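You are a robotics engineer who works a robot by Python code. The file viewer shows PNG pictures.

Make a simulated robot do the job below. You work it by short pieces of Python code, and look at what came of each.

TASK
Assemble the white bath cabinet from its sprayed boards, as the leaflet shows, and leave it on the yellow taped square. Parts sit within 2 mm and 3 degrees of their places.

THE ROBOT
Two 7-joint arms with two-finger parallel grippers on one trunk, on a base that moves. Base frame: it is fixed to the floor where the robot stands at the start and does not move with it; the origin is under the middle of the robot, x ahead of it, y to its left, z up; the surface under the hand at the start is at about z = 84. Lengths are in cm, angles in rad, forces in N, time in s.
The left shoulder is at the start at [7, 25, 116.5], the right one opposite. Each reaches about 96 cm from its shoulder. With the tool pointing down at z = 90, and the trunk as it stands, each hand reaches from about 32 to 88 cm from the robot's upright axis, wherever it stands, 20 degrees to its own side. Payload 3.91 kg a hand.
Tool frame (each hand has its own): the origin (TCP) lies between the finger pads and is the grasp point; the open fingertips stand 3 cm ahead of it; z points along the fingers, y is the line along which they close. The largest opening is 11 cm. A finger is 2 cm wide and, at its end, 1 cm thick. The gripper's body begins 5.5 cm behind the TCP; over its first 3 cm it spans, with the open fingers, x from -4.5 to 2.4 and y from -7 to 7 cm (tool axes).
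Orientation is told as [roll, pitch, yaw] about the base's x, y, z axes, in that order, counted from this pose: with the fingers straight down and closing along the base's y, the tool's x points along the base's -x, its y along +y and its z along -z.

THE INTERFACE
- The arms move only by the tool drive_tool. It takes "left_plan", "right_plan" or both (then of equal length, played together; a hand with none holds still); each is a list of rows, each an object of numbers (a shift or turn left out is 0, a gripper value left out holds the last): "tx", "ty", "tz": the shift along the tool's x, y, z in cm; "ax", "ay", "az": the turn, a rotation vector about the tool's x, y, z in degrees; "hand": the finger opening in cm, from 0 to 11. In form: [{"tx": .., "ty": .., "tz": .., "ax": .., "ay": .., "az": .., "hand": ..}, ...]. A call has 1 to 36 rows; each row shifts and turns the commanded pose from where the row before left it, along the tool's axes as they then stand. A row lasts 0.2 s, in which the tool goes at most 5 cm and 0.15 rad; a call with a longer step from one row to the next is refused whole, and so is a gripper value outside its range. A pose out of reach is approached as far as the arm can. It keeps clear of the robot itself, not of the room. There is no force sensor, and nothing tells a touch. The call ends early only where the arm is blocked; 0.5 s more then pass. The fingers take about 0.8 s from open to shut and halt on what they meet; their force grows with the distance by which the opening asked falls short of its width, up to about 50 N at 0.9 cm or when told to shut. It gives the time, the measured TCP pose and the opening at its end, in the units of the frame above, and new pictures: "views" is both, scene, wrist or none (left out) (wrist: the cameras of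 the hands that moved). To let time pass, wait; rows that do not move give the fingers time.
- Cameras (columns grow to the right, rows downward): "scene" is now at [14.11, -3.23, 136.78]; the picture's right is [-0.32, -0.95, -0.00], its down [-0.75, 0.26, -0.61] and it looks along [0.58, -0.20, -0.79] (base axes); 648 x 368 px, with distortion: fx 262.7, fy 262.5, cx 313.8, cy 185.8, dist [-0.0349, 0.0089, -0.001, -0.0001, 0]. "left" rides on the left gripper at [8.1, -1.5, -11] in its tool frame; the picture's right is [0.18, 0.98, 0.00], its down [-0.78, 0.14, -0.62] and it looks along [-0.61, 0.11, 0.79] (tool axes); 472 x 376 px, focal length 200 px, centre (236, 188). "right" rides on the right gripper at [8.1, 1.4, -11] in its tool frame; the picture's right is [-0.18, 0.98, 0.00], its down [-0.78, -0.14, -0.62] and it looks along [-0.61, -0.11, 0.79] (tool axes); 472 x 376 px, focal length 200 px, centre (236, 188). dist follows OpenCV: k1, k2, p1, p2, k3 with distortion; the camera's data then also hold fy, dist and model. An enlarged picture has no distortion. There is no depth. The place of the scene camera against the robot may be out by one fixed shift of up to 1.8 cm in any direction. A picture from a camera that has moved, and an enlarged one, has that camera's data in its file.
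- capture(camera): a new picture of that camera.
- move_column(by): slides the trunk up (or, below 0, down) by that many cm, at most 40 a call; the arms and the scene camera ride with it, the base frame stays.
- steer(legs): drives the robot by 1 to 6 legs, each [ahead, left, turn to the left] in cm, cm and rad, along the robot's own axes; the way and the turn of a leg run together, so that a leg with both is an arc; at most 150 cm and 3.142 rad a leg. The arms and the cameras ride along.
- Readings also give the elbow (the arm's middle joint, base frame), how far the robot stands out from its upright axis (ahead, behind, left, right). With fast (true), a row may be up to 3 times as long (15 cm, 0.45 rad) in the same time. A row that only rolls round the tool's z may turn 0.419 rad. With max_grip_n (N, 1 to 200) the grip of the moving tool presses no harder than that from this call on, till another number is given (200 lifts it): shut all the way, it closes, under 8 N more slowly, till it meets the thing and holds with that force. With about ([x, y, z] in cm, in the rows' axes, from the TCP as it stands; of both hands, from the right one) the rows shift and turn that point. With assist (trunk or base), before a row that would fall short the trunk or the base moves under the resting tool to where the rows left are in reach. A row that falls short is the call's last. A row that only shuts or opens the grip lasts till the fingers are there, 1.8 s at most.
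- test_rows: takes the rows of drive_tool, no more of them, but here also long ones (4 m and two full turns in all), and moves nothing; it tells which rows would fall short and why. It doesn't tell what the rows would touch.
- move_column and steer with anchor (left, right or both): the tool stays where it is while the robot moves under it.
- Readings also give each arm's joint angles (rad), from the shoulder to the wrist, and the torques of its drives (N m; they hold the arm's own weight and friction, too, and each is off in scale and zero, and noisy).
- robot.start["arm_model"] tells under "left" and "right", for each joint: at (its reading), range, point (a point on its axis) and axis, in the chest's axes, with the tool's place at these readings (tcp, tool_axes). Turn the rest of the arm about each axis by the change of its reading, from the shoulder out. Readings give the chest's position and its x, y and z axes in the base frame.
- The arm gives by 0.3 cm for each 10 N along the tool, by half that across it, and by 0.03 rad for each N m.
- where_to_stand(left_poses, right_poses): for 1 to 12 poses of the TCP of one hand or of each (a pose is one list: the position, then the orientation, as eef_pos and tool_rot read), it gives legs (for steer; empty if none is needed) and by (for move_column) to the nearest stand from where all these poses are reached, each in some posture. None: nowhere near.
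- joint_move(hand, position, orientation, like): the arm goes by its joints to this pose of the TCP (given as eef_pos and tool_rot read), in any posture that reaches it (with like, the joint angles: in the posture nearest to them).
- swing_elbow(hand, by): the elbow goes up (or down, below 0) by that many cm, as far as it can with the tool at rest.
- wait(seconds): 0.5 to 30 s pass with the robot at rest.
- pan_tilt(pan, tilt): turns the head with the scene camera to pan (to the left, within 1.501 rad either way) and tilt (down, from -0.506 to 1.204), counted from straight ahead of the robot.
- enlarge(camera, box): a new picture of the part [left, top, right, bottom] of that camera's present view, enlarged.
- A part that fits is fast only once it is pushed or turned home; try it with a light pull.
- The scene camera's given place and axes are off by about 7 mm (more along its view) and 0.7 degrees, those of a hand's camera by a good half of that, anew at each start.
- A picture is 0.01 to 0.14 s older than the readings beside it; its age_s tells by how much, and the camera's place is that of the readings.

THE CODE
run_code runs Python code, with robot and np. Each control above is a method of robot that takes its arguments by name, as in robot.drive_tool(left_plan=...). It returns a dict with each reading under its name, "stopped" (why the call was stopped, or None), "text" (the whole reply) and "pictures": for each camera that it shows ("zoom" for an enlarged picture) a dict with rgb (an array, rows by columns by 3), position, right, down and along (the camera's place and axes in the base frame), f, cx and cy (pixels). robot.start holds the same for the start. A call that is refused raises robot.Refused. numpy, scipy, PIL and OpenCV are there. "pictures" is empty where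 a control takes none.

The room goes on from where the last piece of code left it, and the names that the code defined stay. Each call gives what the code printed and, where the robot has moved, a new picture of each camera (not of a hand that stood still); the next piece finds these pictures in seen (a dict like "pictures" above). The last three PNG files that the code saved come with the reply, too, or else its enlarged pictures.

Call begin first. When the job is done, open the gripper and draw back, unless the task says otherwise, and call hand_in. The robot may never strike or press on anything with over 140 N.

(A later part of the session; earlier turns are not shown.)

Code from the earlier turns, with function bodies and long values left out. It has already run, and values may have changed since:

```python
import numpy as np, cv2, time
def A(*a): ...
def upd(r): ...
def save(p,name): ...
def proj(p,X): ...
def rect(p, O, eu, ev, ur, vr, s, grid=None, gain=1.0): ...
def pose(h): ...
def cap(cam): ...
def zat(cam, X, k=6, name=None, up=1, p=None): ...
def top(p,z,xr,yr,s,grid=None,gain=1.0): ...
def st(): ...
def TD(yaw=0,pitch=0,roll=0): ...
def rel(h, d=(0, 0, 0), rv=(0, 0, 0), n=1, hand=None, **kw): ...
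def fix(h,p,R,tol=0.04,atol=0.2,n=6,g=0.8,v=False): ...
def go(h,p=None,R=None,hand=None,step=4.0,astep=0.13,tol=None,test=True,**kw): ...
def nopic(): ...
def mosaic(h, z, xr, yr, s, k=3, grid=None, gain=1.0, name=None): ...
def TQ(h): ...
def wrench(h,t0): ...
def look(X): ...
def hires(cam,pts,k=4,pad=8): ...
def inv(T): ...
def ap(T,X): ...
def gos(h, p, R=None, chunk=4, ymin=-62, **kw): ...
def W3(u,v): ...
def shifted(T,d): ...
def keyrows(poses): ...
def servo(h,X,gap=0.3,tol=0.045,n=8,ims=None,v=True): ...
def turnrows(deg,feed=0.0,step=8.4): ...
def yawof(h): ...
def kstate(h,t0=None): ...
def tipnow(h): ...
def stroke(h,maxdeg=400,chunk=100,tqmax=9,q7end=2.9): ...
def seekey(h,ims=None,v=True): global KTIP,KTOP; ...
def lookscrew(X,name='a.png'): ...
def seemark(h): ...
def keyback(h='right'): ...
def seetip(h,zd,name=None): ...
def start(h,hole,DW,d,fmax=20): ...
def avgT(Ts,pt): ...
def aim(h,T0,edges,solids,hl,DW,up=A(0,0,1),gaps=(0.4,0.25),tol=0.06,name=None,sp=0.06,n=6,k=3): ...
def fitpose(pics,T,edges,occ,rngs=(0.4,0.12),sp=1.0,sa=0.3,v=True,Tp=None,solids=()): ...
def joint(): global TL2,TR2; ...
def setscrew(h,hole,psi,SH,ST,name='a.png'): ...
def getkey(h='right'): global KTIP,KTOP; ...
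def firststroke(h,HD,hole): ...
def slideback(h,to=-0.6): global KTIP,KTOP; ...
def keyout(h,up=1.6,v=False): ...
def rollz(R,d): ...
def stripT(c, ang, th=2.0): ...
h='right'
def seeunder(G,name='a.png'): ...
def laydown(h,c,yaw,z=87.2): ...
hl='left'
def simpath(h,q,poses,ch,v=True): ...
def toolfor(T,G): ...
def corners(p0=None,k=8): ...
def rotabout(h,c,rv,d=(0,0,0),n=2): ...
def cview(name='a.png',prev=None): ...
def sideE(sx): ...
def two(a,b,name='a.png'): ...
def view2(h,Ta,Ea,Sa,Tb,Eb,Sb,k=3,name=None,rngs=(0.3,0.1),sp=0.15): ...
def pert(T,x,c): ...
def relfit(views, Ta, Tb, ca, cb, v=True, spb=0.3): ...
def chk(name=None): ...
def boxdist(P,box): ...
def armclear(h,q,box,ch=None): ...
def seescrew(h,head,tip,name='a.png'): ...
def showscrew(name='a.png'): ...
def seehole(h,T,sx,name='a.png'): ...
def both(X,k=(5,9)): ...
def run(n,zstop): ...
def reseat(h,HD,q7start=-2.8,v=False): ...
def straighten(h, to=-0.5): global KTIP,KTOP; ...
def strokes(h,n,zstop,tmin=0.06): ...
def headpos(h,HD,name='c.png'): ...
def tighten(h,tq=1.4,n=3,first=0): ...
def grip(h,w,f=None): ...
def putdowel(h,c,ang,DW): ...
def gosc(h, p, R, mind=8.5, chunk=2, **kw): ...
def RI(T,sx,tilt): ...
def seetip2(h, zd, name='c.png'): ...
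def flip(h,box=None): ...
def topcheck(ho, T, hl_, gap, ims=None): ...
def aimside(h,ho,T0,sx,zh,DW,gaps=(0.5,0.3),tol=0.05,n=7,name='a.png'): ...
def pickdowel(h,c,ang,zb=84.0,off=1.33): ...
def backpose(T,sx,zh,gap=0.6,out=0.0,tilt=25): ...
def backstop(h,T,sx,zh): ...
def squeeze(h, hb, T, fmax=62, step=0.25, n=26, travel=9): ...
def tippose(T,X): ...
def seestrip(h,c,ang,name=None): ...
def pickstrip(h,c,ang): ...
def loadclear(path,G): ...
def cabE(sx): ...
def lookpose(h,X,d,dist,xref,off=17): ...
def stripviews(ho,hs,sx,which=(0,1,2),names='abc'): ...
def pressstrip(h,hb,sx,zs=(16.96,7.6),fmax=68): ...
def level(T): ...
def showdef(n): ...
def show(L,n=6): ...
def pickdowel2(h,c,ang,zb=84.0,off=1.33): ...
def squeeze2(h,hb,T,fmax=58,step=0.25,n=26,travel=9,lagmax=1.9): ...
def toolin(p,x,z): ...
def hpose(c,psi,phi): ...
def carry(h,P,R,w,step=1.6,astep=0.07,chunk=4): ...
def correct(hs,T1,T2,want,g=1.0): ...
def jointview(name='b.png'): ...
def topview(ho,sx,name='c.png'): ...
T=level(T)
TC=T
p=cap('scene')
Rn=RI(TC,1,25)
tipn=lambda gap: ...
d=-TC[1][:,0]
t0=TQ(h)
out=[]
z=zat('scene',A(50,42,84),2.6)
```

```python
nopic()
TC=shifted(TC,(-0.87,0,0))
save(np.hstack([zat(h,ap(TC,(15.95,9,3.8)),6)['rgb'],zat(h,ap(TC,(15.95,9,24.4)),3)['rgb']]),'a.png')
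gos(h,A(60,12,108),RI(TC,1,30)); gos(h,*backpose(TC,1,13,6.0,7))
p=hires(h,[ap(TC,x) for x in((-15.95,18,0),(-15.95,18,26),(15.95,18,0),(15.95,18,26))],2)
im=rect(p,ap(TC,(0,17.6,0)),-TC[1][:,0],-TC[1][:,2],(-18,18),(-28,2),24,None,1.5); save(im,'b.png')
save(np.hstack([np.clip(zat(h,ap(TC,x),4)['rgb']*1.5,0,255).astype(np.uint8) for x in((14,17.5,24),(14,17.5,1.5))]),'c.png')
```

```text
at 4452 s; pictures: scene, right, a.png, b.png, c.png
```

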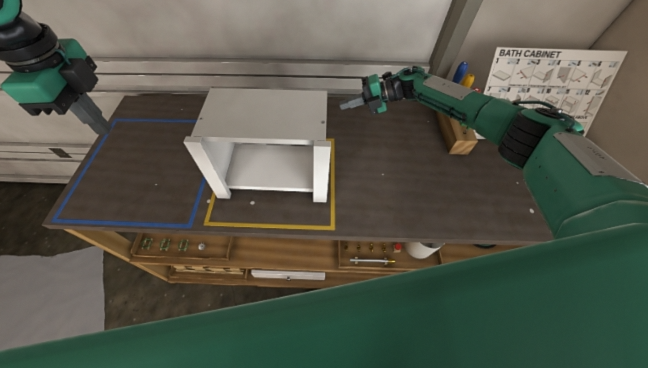

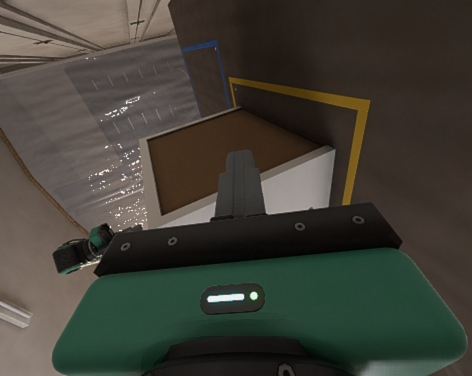

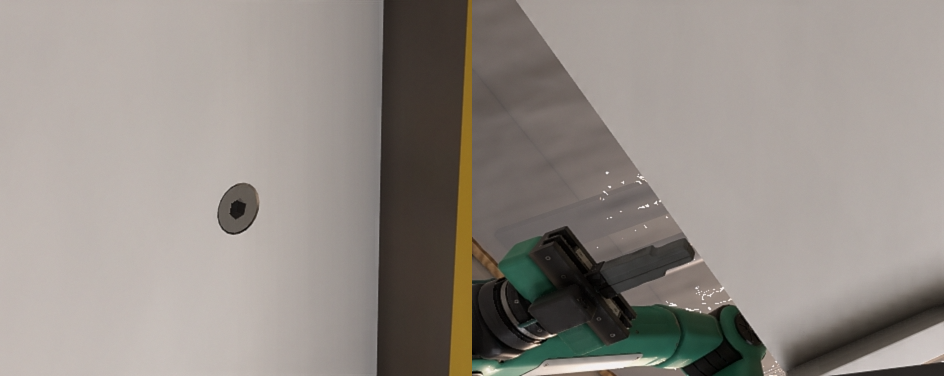

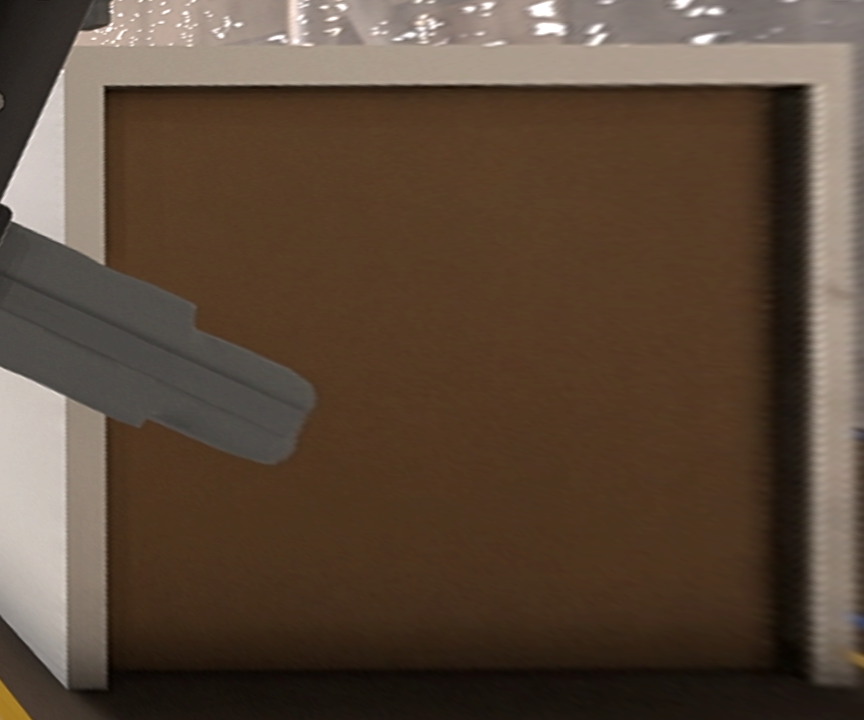

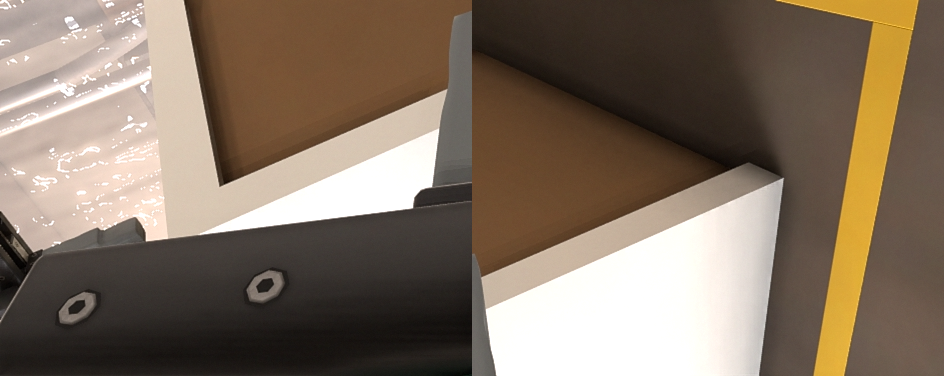

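```python
nopic()
gos(h,A(58,8,116),RI(TC,1,45)); gos(h,A(40,-6,126),TD(185),hand=8)
gos(hl,A(44,76,118),TD(-90),hand=8)
pl=cap(hl); ph=hires(hl,[ap(TC,x) for x in((-15.95,-2,0),(-15.95,18,0),(-15.95,18,26),(-15.95,-2,26))],3)
save(rect(ph,ap(TC,(-15.95,0,0)),-TC[1][:,1],-TC[1][:,2],(-20,5),(-28,2),24,None,1.2),'a.png')
gos(hl,A(34,72,128),TD(-80))
look(A(55,20,88)); p=cap('scene'); save(zat('scene',ap(TC,(0,6,12)),2.8,p=p)['rgb'],'b.png'); save(zat('scene',A(62,-35,90),2.4,p=p)['rgb'],'c.png'); st()
```

```text
left [ 34.22  71.92 128.29] rpy [  0.2   0.2 -80.4] open 8.03 q [ 1.51  1.12 -1.18  1.95  1.67 -1.89 -0.79] elb [  4.  90. 135.]
right [ 40.09  -5.87 125.74] rpy [ 2.000e-01 -1.000e-01 -1.751e+02] open 7.97 q [ 1.81  1.5  -1.54  2.22 -1.39  1.78  0.88] elb [ 17. -35. 137.]
base [-7.9 26.1 12.5] chestz 135.92 t 4463.4
at 4463 s; pictures: scene, right, left, a.png, b.png, c.png
```

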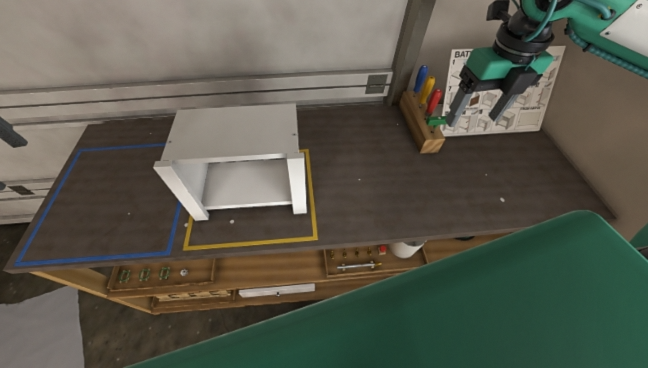

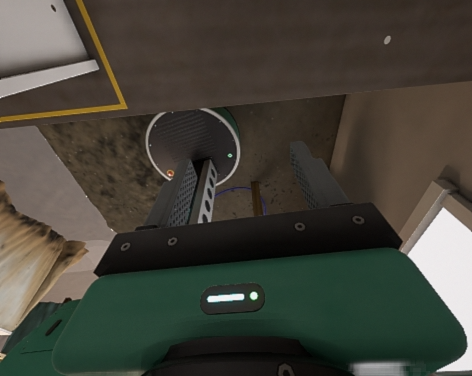

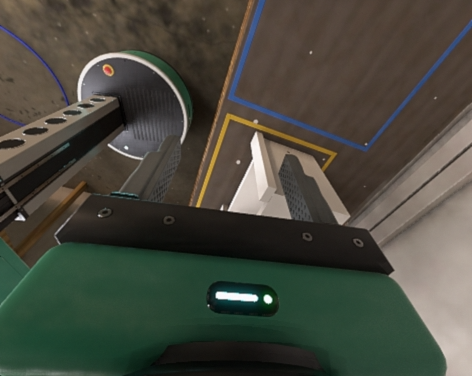

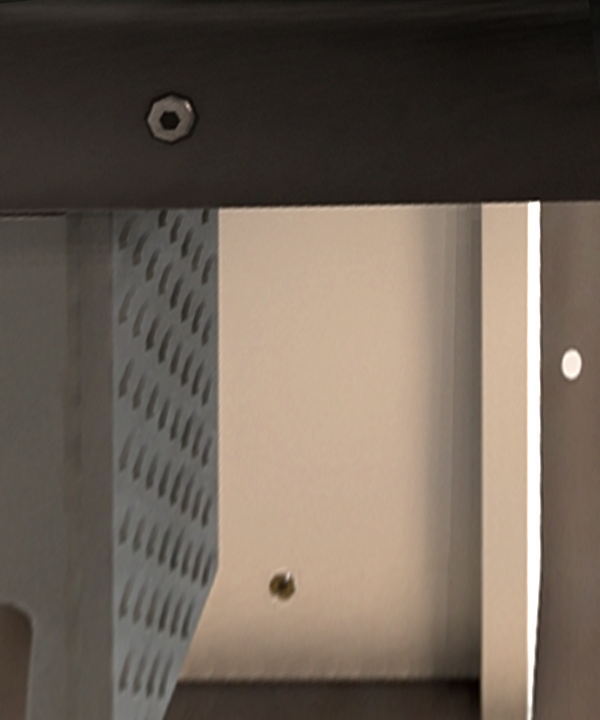

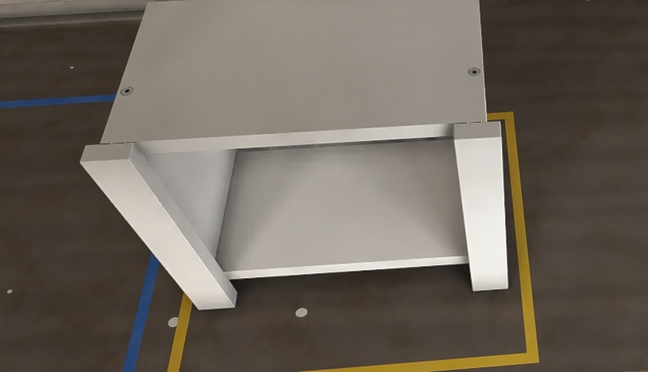

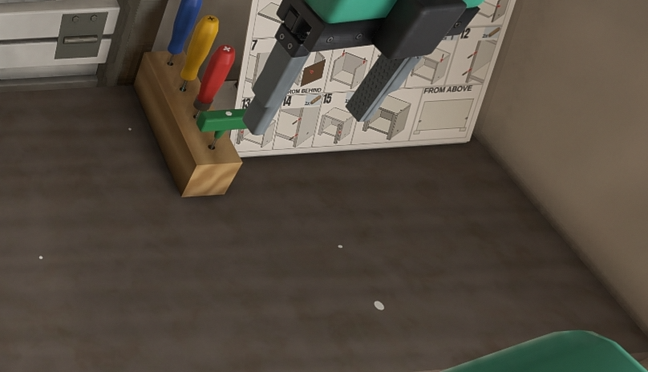

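```python
nopic()
gos(hl,A(55,60,121),TD(-90))
Xs_=ap(TC,(-15.95,8.6,3.8)); z=zat(hl,Xs_,6); u=proj(z,Xs_); im=z['rgb']; x0,y0=int(np.clip(u[0]-90,0,290)),int(np.clip(u[1]-70,0,230))
save(cv2.resize(im[y0:y0+140,x0:x0+180],None,fx=4,fy=4,interpolation=cv2.INTER_CUBIC),'a.png')
save(zat(hl,ap(TC,(-15,0,26)),4)['rgb'],'b.png')
gos(hl,A(34,72,128),TD(-80)); upd(robot.wait(seconds=2)); save(zat('scene',ap(TC,(0,6,10)),2.2)['rgb'],'c.png'); st()
```

```text
left [ 34.31  72.19 127.85] rpy [  0.    0.1 -80.2] open 8.03 q [ 1.52  1.13 -1.19  1.94  1.67 -1.88 -0.8 ] elb [  4.  90. 135.]
right [ 40.21  -5.8  125.85] rpy [ 2.000e-01 -1.000e-01 -1.751e+02] open 7.97 q [ 1.82  1.5  -1.54  2.22 -1.39  1.78  0.88] elb [ 18. -34. 137.]
base [-7.9 26.1 12.5] chestz 135.68 t 4471.7
at 4472 s; pictures: scene, left, a.png, b.png, c.png
```

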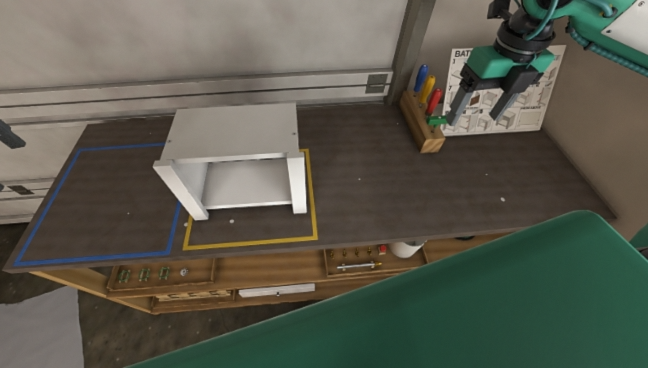

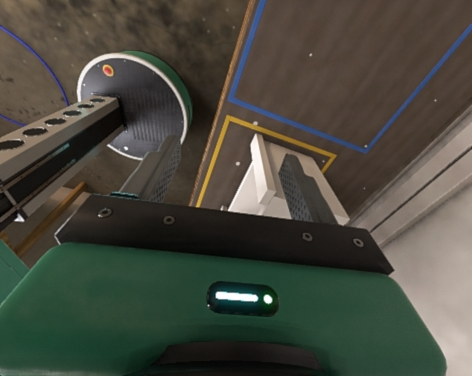

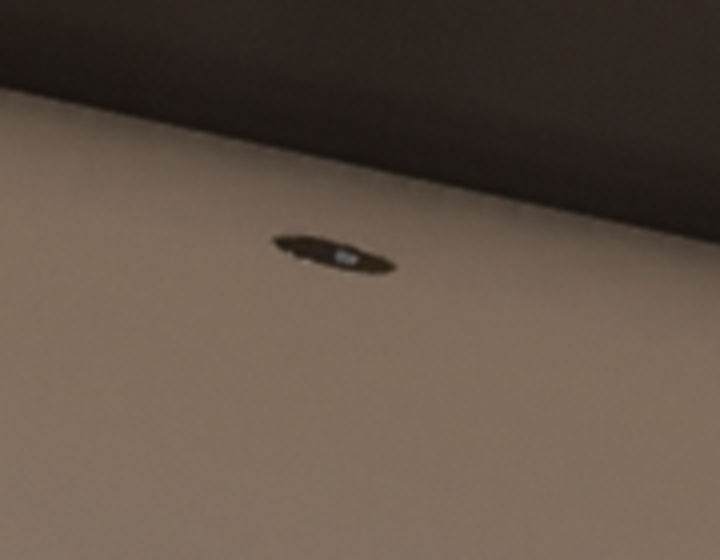

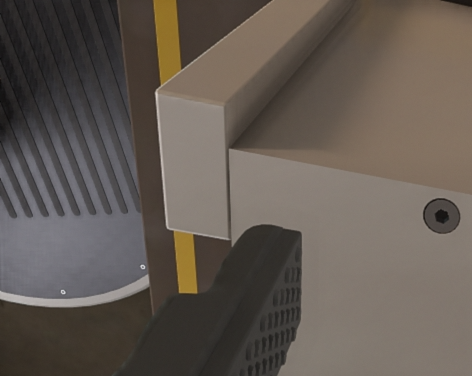

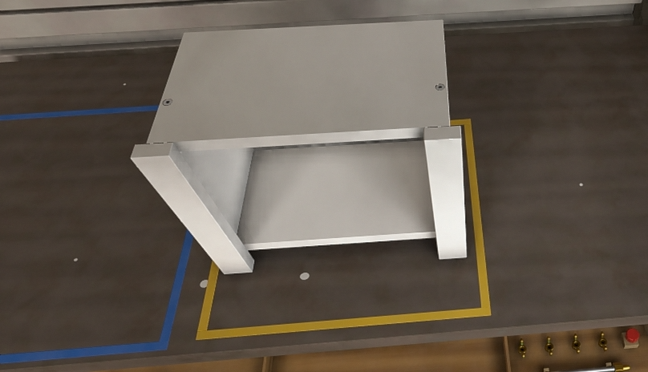

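Request:
hand_in()

```text
Handed in.
```

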